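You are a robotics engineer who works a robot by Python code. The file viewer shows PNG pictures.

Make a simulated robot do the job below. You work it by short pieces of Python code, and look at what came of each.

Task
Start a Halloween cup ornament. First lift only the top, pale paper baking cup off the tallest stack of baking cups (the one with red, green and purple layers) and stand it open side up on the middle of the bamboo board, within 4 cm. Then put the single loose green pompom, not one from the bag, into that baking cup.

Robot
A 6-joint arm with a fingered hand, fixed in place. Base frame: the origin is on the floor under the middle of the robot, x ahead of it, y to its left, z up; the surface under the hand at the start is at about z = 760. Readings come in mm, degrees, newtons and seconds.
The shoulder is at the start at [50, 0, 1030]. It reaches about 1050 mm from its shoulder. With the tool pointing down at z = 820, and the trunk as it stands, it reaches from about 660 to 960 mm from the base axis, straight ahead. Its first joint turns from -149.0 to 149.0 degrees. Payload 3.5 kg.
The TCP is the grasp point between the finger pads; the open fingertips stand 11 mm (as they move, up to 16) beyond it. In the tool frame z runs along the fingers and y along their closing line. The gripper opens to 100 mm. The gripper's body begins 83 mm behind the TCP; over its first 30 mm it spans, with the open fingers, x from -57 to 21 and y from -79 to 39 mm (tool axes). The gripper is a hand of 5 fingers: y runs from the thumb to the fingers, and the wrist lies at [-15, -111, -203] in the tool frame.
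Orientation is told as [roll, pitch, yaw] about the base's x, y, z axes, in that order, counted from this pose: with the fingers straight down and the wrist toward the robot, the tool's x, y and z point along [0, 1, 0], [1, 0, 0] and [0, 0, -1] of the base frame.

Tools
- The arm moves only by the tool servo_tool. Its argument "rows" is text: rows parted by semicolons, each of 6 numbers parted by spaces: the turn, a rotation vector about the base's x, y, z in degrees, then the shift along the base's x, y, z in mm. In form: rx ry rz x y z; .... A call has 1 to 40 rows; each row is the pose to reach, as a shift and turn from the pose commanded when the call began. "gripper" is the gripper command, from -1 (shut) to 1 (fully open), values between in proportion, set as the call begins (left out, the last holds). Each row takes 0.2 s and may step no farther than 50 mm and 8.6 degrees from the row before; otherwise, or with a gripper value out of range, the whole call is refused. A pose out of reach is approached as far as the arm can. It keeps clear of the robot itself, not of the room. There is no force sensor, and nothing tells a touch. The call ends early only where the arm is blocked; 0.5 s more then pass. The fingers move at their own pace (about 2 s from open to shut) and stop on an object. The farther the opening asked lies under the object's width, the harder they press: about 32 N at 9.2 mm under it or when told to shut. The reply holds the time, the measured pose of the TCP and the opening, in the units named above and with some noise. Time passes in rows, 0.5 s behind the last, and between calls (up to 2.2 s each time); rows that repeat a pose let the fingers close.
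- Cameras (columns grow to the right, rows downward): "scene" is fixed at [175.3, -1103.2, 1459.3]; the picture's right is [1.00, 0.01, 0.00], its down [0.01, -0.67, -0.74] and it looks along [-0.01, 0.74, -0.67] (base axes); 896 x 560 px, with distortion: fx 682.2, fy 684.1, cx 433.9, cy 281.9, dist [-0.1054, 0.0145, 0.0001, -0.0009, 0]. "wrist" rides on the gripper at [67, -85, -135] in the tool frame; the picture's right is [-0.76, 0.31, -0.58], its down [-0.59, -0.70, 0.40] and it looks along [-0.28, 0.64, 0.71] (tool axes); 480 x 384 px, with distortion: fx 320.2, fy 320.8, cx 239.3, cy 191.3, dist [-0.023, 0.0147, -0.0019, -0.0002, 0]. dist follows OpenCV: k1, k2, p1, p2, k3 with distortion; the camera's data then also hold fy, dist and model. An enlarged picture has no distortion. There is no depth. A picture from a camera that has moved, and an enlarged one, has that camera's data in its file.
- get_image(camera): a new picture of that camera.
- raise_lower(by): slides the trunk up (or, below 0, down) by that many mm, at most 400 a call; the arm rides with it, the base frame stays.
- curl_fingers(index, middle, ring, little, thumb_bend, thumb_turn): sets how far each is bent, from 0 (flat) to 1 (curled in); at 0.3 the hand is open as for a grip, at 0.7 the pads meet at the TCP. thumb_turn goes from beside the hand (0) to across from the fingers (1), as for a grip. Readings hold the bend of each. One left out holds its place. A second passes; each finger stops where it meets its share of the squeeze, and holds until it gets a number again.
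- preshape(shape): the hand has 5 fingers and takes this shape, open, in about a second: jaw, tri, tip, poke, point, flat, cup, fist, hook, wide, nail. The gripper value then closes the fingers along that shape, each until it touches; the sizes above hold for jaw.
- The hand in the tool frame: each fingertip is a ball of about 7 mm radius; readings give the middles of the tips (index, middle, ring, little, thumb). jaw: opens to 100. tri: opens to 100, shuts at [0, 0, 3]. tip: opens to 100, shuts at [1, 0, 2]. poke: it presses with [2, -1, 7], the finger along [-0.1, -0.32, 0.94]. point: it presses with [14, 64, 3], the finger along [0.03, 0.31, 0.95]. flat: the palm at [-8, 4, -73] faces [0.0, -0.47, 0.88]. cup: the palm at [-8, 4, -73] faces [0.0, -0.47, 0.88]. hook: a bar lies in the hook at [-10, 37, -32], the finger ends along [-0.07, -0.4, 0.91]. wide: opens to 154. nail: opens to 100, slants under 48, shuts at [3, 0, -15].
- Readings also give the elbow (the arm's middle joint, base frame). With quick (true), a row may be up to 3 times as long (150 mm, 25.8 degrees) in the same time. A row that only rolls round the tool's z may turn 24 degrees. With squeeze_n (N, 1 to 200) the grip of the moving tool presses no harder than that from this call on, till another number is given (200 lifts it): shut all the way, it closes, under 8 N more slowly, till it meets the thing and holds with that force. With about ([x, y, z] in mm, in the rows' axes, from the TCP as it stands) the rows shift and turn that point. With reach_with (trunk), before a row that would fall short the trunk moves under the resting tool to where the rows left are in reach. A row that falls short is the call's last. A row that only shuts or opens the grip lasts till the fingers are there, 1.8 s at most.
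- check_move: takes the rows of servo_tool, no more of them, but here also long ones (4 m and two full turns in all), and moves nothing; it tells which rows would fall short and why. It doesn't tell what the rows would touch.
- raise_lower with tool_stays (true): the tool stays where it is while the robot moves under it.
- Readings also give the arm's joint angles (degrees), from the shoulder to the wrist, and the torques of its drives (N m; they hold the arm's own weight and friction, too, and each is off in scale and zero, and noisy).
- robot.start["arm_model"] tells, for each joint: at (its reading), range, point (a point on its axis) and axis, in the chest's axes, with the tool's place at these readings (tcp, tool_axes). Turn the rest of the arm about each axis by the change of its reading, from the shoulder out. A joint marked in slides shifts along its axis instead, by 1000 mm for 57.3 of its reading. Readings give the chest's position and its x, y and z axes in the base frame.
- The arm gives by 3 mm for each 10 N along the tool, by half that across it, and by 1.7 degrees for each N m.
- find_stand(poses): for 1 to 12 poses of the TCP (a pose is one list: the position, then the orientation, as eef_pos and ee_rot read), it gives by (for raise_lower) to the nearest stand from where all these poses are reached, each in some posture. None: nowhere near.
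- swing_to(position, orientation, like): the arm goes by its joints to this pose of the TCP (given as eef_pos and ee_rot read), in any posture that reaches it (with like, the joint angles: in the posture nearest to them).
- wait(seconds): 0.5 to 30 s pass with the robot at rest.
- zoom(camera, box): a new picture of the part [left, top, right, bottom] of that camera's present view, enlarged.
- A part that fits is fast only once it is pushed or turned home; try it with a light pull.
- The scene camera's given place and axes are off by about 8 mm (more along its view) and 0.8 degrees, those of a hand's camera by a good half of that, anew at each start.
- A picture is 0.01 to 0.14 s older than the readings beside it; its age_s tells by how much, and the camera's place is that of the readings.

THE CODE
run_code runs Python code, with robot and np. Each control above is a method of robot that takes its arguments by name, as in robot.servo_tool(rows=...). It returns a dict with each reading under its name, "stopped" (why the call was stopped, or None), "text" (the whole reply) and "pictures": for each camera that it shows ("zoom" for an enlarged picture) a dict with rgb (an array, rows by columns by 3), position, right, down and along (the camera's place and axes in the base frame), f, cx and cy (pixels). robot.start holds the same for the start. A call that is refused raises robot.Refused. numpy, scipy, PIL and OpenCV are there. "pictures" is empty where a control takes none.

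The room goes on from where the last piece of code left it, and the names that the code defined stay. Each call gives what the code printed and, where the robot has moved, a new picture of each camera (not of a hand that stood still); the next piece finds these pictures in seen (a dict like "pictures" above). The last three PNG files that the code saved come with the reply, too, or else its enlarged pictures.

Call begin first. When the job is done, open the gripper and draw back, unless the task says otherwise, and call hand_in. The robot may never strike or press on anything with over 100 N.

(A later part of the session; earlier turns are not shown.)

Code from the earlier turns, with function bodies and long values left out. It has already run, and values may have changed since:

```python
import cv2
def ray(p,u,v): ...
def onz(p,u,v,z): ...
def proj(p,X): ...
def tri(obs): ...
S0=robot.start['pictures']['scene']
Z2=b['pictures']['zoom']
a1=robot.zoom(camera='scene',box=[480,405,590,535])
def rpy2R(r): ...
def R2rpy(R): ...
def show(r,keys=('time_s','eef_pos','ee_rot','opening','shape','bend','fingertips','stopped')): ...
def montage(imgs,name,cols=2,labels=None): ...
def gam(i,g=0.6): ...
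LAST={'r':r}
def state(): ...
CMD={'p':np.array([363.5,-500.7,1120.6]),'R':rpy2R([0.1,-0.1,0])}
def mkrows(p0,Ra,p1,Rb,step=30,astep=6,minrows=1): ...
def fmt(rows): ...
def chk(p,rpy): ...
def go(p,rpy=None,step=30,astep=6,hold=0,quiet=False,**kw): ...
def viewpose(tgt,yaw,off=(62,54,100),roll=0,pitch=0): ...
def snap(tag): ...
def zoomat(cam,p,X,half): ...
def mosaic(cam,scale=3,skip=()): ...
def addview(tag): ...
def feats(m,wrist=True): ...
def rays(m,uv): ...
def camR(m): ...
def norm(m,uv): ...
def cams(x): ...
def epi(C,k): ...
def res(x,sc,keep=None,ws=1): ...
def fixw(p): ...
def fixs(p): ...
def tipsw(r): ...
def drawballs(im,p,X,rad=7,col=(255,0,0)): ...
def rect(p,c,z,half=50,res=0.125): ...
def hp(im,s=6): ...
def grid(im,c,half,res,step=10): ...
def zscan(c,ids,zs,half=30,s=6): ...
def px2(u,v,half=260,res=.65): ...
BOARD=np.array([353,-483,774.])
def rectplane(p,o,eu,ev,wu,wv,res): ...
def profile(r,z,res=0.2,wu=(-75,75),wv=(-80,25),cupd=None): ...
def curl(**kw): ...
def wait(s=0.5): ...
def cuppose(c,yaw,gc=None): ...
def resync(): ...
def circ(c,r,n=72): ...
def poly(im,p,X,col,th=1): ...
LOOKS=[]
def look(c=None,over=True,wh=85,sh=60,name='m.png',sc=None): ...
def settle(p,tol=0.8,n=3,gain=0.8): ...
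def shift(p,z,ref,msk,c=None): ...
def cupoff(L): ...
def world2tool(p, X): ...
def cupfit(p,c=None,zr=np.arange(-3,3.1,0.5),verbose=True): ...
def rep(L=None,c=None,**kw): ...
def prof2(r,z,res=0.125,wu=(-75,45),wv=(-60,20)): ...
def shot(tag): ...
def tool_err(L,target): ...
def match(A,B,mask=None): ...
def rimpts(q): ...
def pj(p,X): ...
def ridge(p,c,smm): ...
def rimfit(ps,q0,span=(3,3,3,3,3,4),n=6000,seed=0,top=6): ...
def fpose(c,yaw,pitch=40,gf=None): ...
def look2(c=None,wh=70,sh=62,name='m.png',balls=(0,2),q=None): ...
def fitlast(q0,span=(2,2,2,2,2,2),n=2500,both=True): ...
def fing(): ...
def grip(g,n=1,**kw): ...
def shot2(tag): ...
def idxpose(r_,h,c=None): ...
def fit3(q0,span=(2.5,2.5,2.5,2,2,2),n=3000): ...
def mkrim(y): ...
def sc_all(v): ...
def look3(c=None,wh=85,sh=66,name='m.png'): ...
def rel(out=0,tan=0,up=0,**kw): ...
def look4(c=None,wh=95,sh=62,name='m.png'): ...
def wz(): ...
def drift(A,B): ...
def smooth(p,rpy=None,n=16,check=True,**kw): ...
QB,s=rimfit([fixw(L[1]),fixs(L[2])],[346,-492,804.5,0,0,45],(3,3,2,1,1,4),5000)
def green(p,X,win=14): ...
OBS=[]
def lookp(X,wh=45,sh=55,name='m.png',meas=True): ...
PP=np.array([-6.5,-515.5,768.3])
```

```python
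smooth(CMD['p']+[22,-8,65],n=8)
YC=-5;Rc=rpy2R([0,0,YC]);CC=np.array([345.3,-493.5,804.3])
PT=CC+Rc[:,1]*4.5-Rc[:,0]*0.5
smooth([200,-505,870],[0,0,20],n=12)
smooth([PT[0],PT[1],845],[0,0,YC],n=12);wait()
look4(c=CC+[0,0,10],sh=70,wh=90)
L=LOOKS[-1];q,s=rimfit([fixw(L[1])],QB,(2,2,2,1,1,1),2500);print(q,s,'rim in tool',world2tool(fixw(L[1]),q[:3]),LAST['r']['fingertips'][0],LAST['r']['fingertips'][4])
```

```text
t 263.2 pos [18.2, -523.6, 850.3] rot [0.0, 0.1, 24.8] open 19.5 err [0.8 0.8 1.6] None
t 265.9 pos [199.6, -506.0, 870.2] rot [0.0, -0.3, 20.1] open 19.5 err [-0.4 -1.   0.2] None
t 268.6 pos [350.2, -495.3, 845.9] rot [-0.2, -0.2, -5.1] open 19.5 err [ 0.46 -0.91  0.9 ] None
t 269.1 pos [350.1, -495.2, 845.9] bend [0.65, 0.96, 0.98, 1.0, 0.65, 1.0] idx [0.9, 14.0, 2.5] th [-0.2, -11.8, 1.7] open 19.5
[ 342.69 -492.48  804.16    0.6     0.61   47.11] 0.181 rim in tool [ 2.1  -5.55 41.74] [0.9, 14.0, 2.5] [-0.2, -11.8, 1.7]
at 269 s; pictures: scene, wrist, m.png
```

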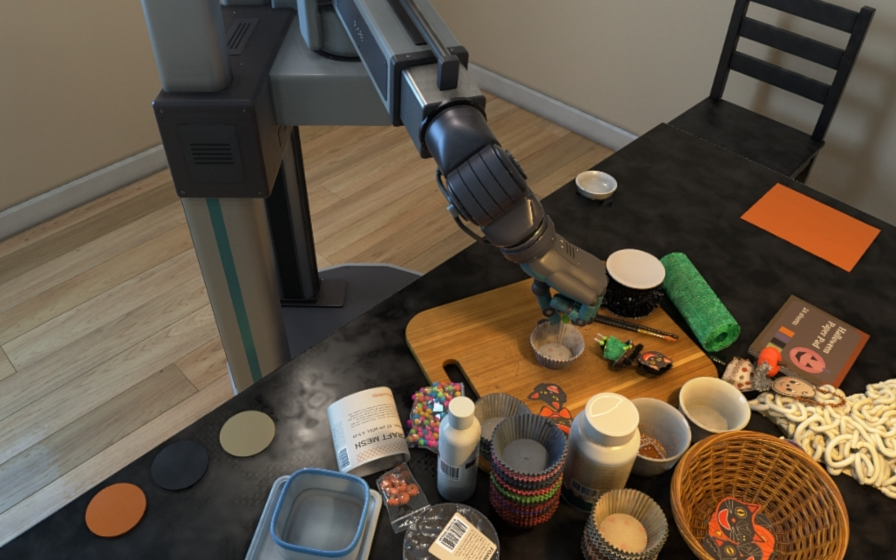

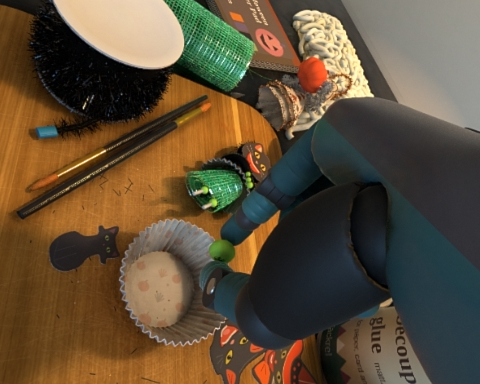

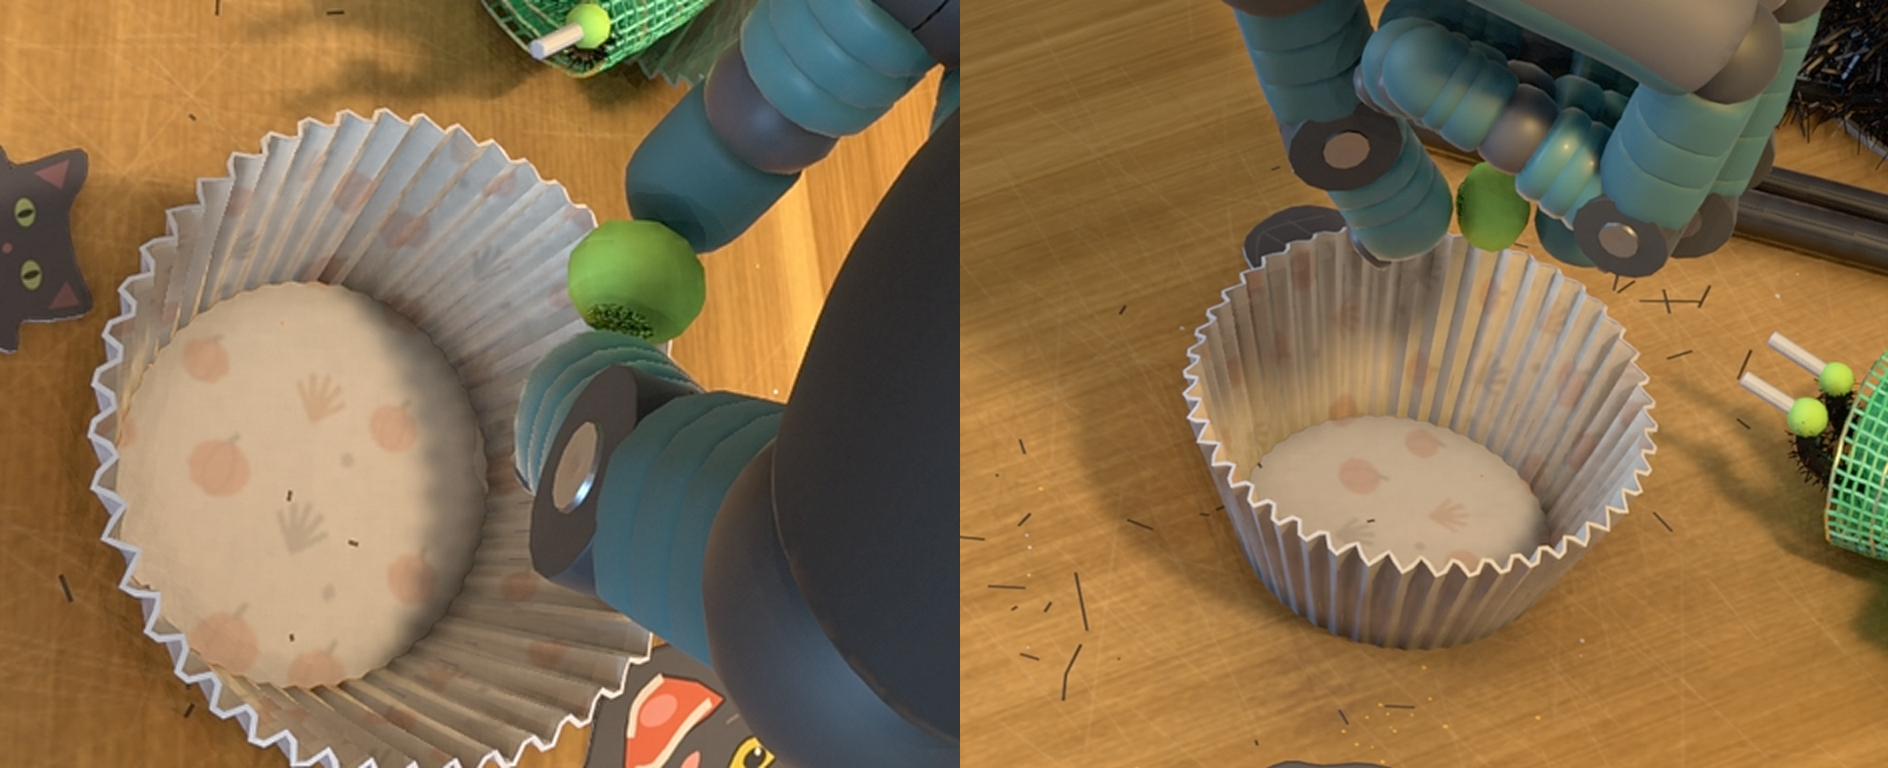

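```python
smooth(CMD['p']+Rc[:,0]*1.5-Rc[:,1]*0.6+[0,0,-53],n=10);wait()
look4(c=CC+[0,0,-5],sh=70,wh=90,name='m0.png')
grip(-0.60,3);wait(1)
look4(c=CC+[0,0,-5],sh=70,wh=90,name='m1.png')
```

```text
t 271.6 pos [349.9, -494.1, 794.5] rot [-0.3, 0.2, -4.9] open 19.5 err [ 0.63 -1.26  2.5 ] None
t 272.1 pos [350.1, -494.4, 794.3] bend [0.65, 0.96, 0.98, 1.0, 0.65, 1.0] idx [0.9, 14.0, 2.5] th [-0.2, -11.8, 1.7] open 19.5
t 273.0 open 13.5 bend [0.63, 0.97, 0.97, 1.0, 0.65, 1.0] idx [1.5, 15.1, 2.7] th [-0.4, -13.3, 2.9] None
t 274.1 pos [350.1, -494.4, 794.3] bend [0.6, 0.95, 0.97, 0.99, 0.65, 1.0] idx [1.0, 18.6, 4.1] th [-0.1, -10.7, 1.9] open 20.3
at 274 s; pictures: scene, wrist, m0.png, m1.png
```

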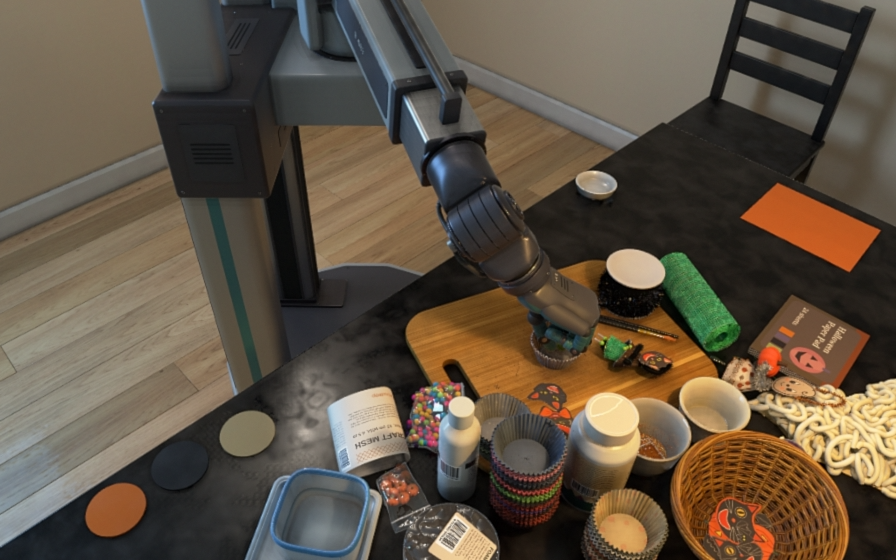

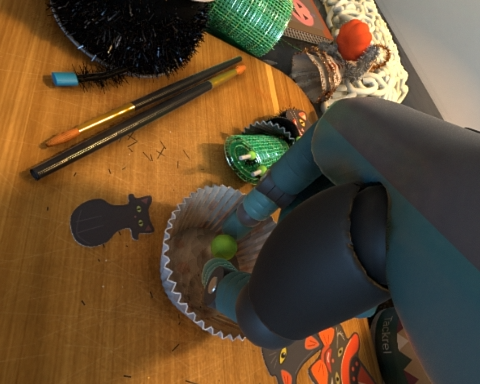

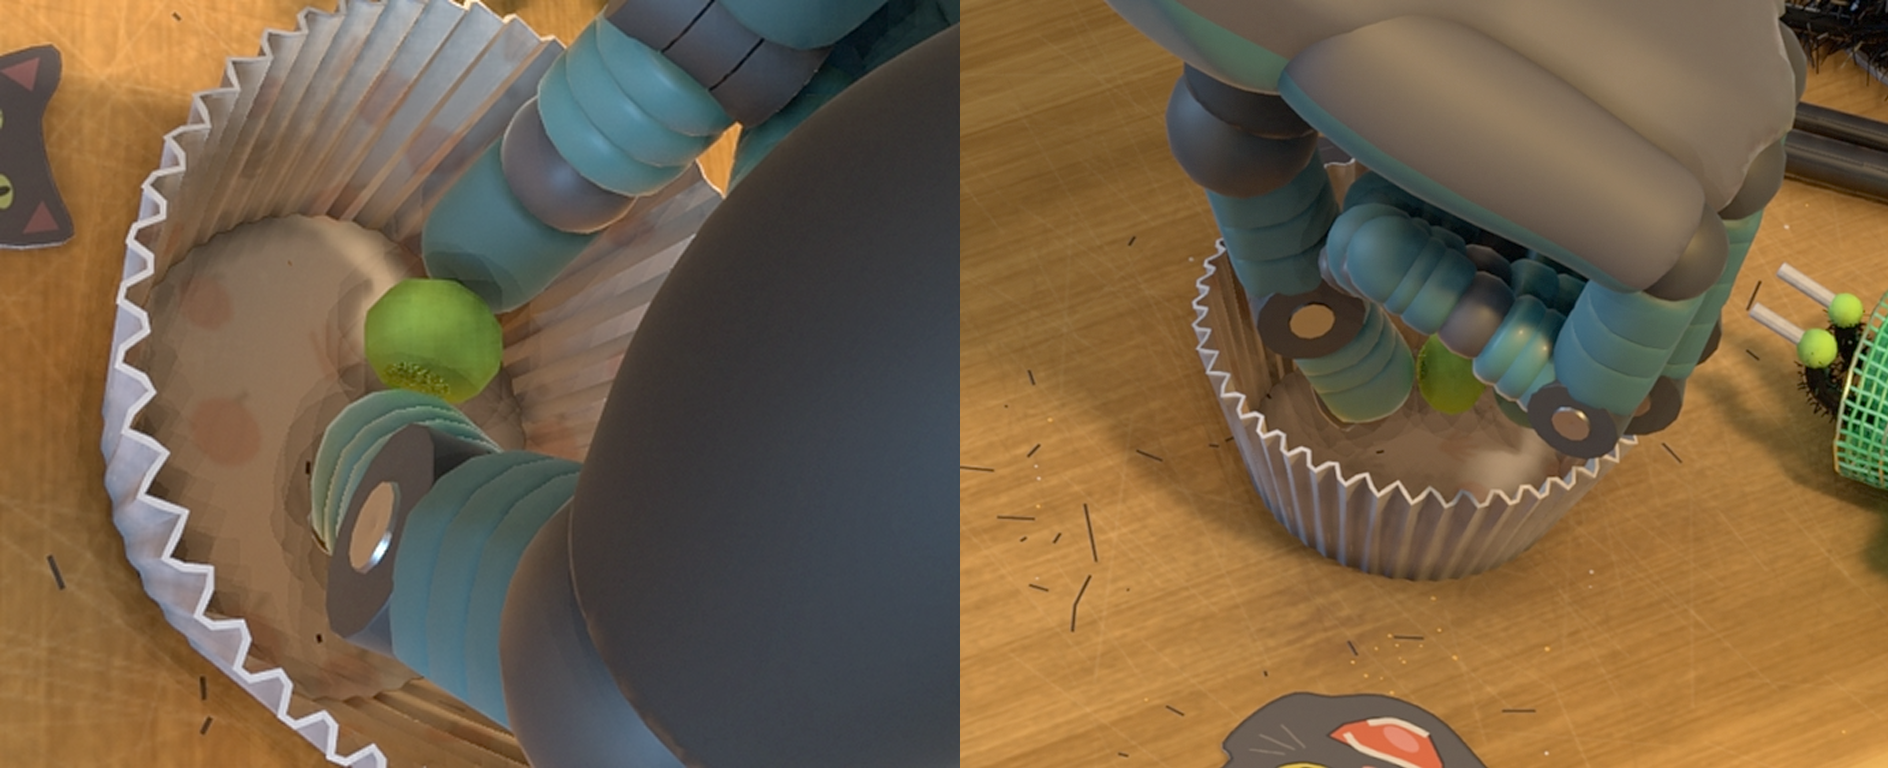

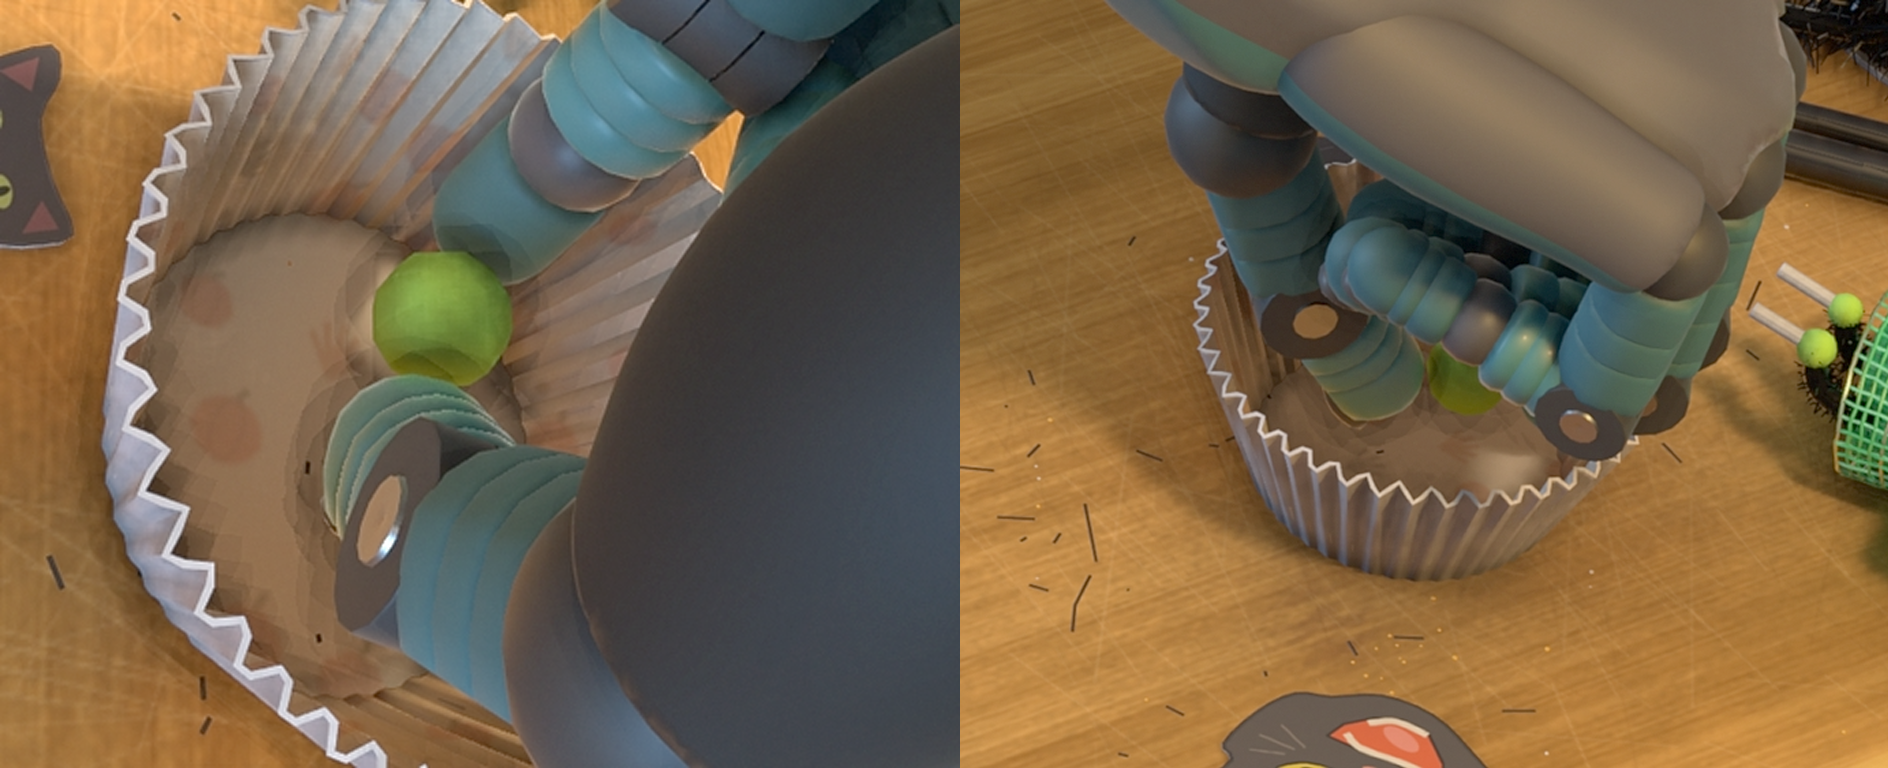

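```python
go(CMD['p']-Rc[:,1]*3.0+[0,0,4],step=2,hold=1)
grip(-0.46,4,squeeze_n=200);wait(1)
look4(c=CC+[0,0,-5],sh=70,wh=90,name='m1.png')
```

```text
t 275.0 pos [346.7, -493.1, 798.0] rot [-0.3, 0.2, -4.9] open 19.8 err [ 0.4 -0.5  2. ] 0.37 stopped None
t 276.2 open 29.9 bend [0.59, 0.91, 0.94, 0.96, 0.59, 1.0] idx [0.5, 20.0, 3.9] th [-0.4, -20.9, 2.7] None
t 277.2 pos [346.7, -493.1, 797.9] bend [0.59, 0.91, 0.94, 0.96, 0.59, 1.0] idx [0.5, 20.0, 3.9] th [-0.4, -20.9, 2.7] open 29.9
at 277 s; pictures: scene, wrist, m1.png
```

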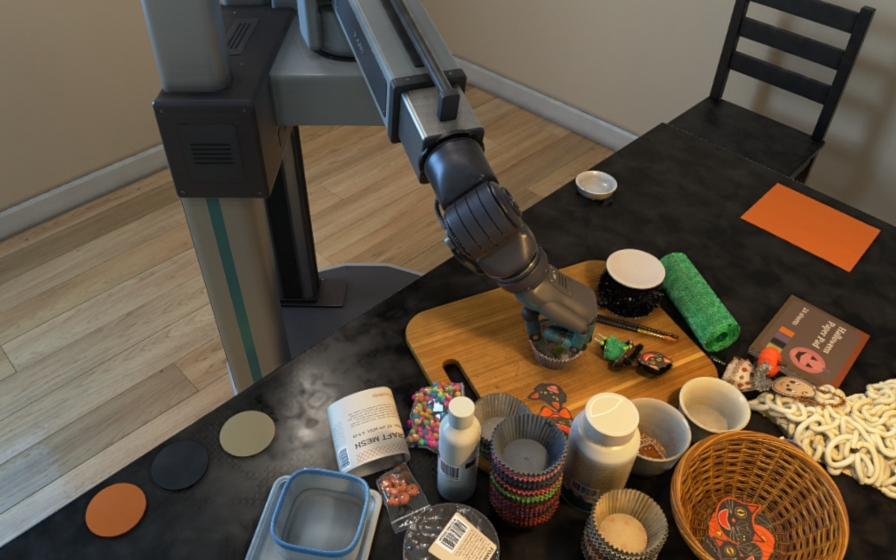

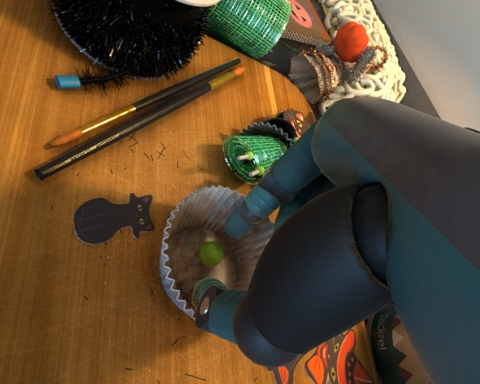

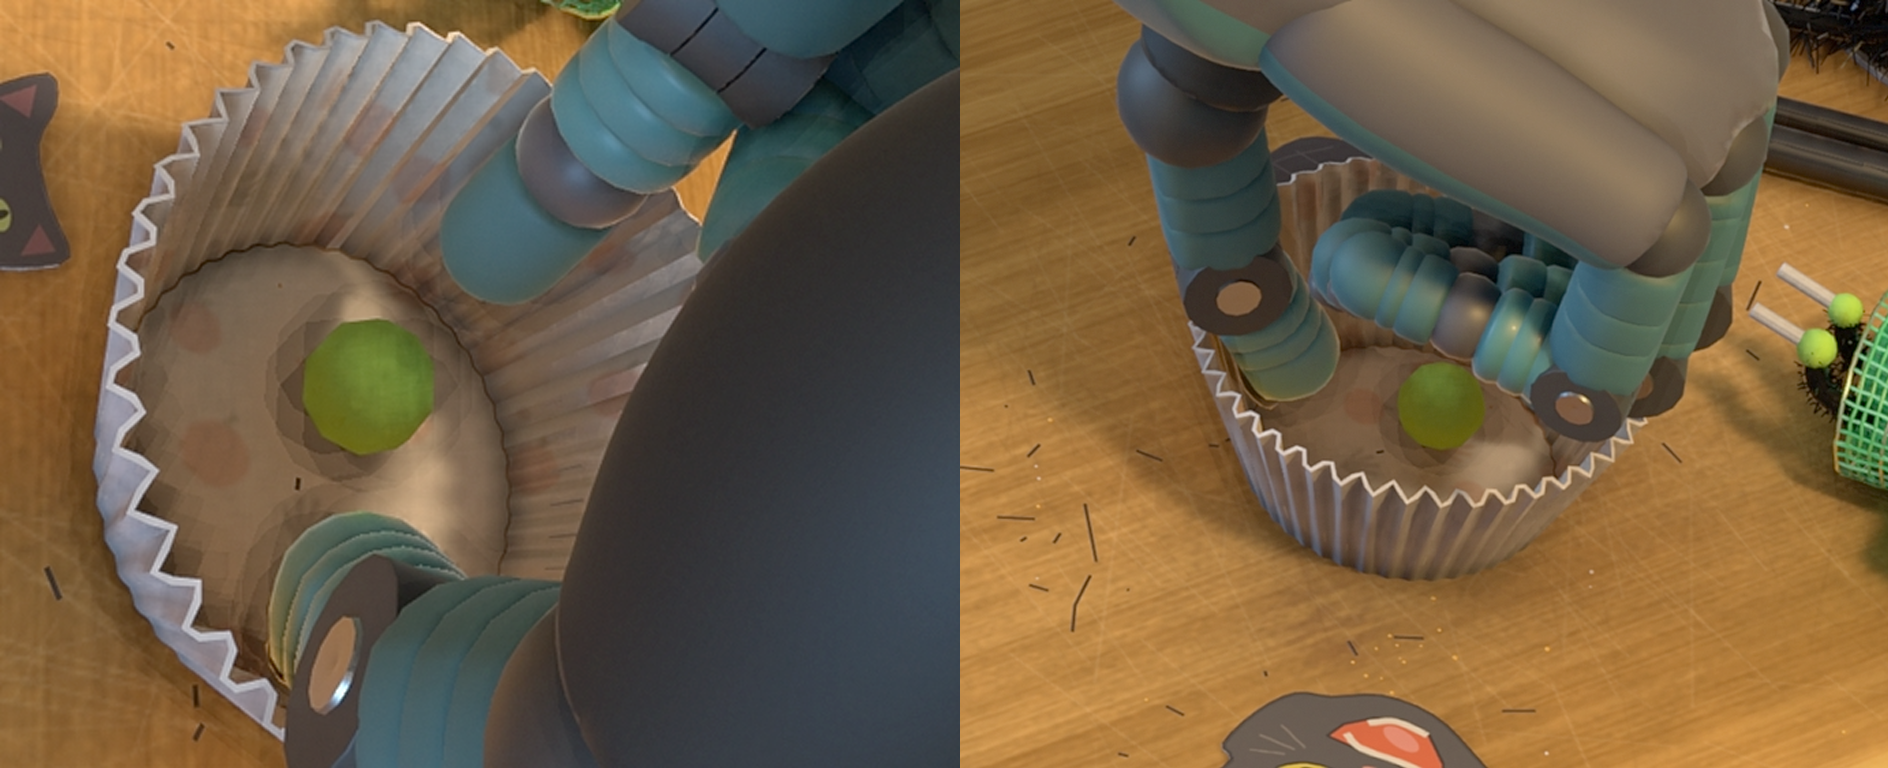

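```python
smooth(CMD['p']+Rc[:,1]*0.5+[0,0,25],n=8)
smooth(CMD['p']+[0,0,70],n=8,gripper=1);wait(1.5)
look4(c=CC+[0,0,-8],sh=65,wh=70,name='m1.png')
L=LOOKS[-1];q,s=rimfit([fixw(L[1]),fixs(L[2])],QB,(3,3,2,2,2,3),4000);print(q,s,'from middle',np.linalg.norm(q[:2]-BOARD[:2]))
o_=[]
for p in (fixw(L[1]),fixs(L[2])):
    c_,dia,m=green(p,np.array([350,-493,781.]),win=25);o_.append((p,*c_))
print('pompom',tri(o_))
```

```text
t 279.3 pos [345.8, -492.6, 822.7] rot [-0.3, 0.2, -4.9] open 30.0 err [-0.98  0.03  1.7 ] None
t 281.3 pos [346.4, -494.4, 892.2] rot [-0.3, 0.2, -4.9] open 99.8 err [-0.38 -1.77  1.2 ] None
t 282.8 pos [346.4, -494.5, 892.1] bend [0.3, 0.91, 0.94, 0.96, 0.28, 0.98] idx [0.1, 54.9, -0.4] th [0.1, -58.8, 2.8] open 99.8
[ 343.46 -491.54  803.94    0.35    0.41   47.01] 0.17 from middle 12.808115132127798
pompom (array([ 349.52, -489.26,  783.55]), [np.float64(0.8593870425765207), np.float64(0.859387042576632)])
at 283 s; pictures: scene, wrist, m1.png
```

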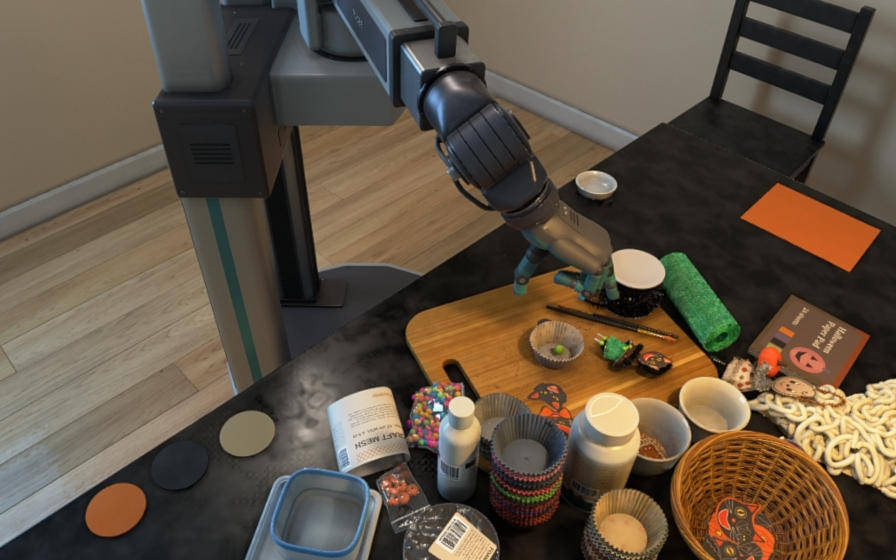

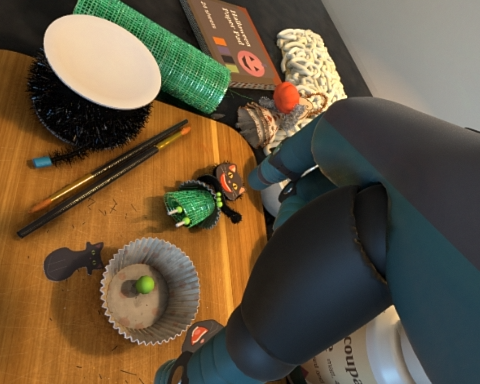

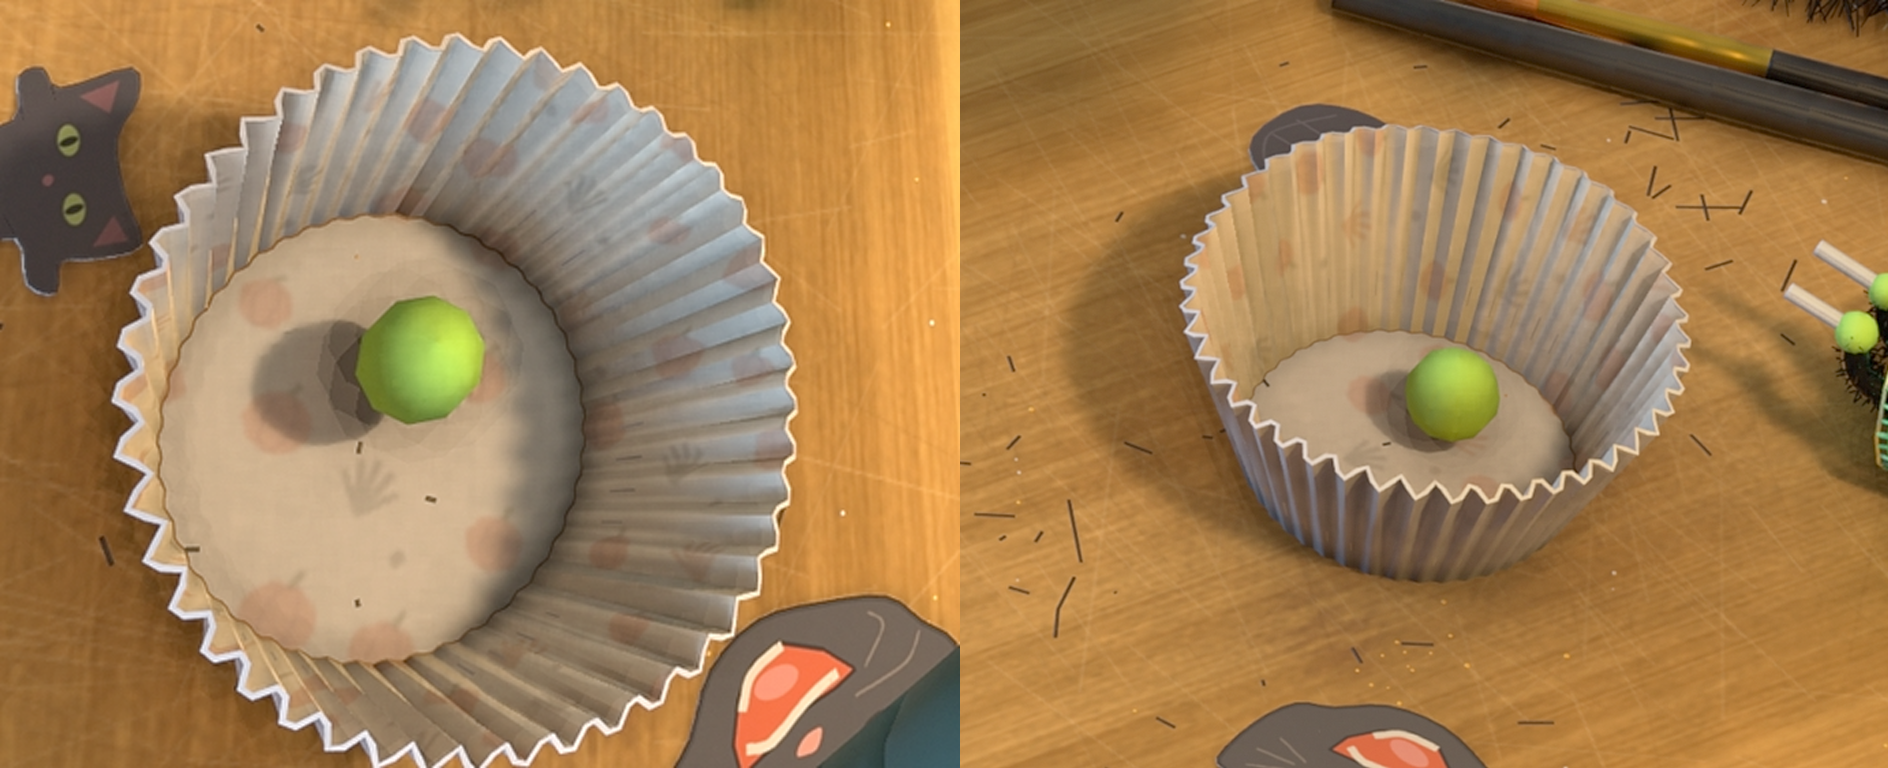

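```python
smooth([365,-505,1120],[0,0,0],n=14)
r=robot.preshape(shape='jaw');LAST['r']=r;wait(3)
S1=robot.get_image(camera='scene')['pictures']['scene']
d=np.abs(cv2.GaussianBlur(S1['rgb'].astype(np.float32),(0,0),1)-cv2.GaussianBlur(S0['rgb'].astype(np.float32),(0,0),1)).max(2)
montage([S1['rgb'],np.repeat(np.clip(d*5,0,255).astype(np.uint8)[...,None],3,2)],'m0.png')
z=robot.zoom(camera='scene',box=[480,405,590,535])['pictures']['zoom'];zb=robot.zoom(camera='scene',box=[390,230,730,450])['pictures']['zoom']
montage([gam(i,.75) for i in (a1['pictures']['zoom']['rgb'],z['rgb'],Z2['rgb'],zb['rgb'])],'m1.png',2)
```

```text
t 285.9 pos [365.0, -506.3, 1121.4] rot [-0.4, 0.1, -0.3] open 99.8 err [ 0.  -1.3  1.4] None
t 289.8 pos [365.0, -506.3, 1121.2] bend [0.31, 0.3, 0.29, 0.3, 0.28, 0.98] idx [6.2, 55.9, -0.9] th [-0.4, -59.4, 3.1] open 99.7
at 290 s; pictures: scene, wrist, m0.png, m1.png
```

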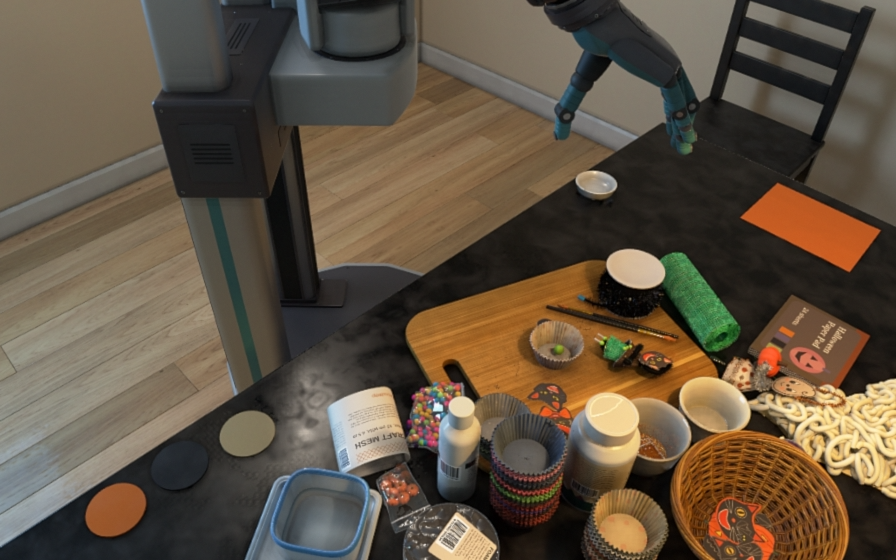

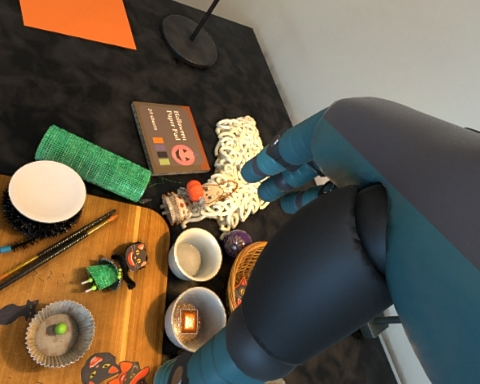

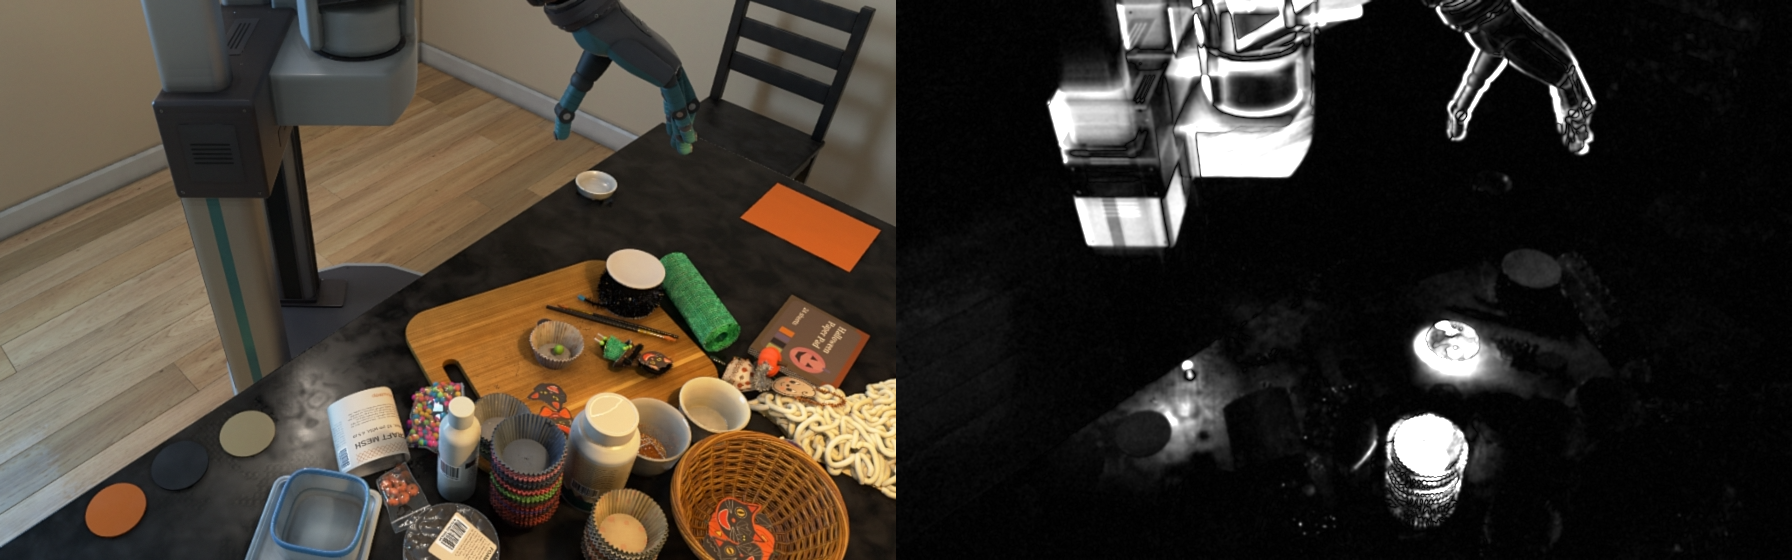

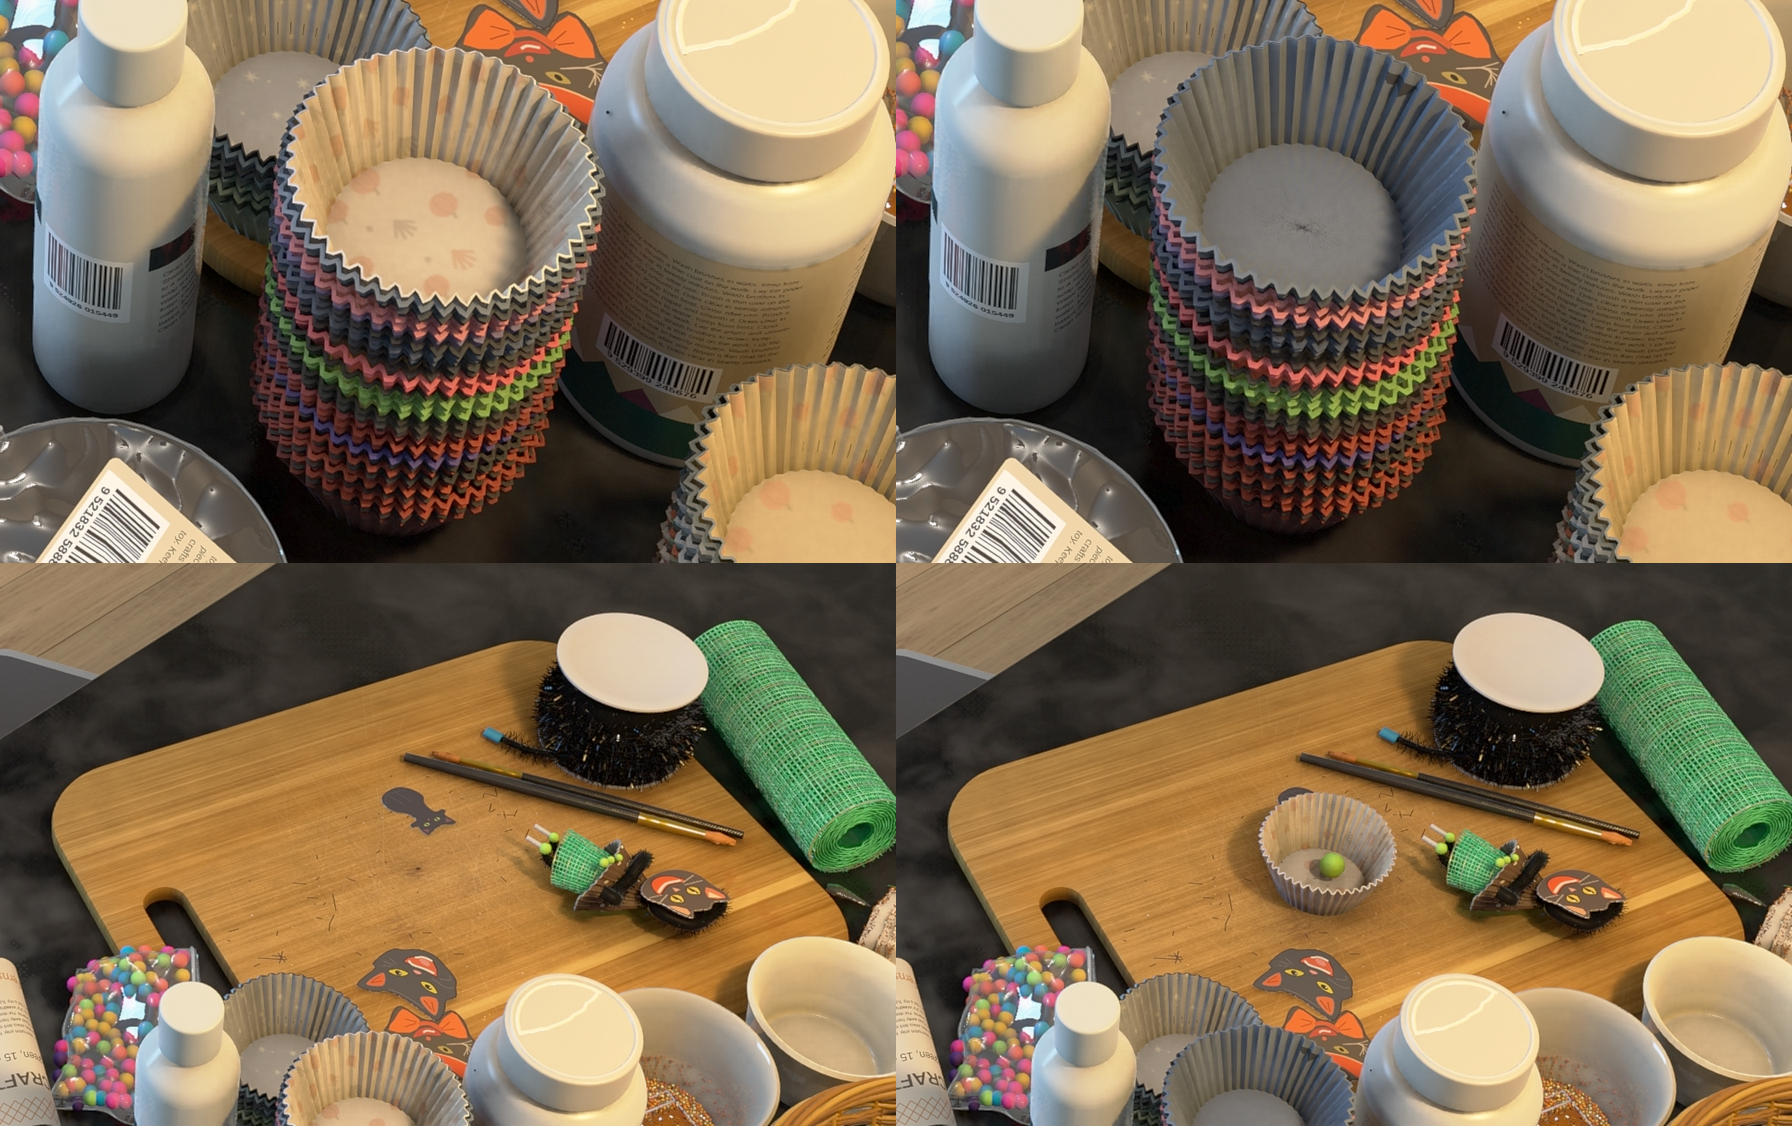

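Request:
hand_in()

```text
Handed in.
```

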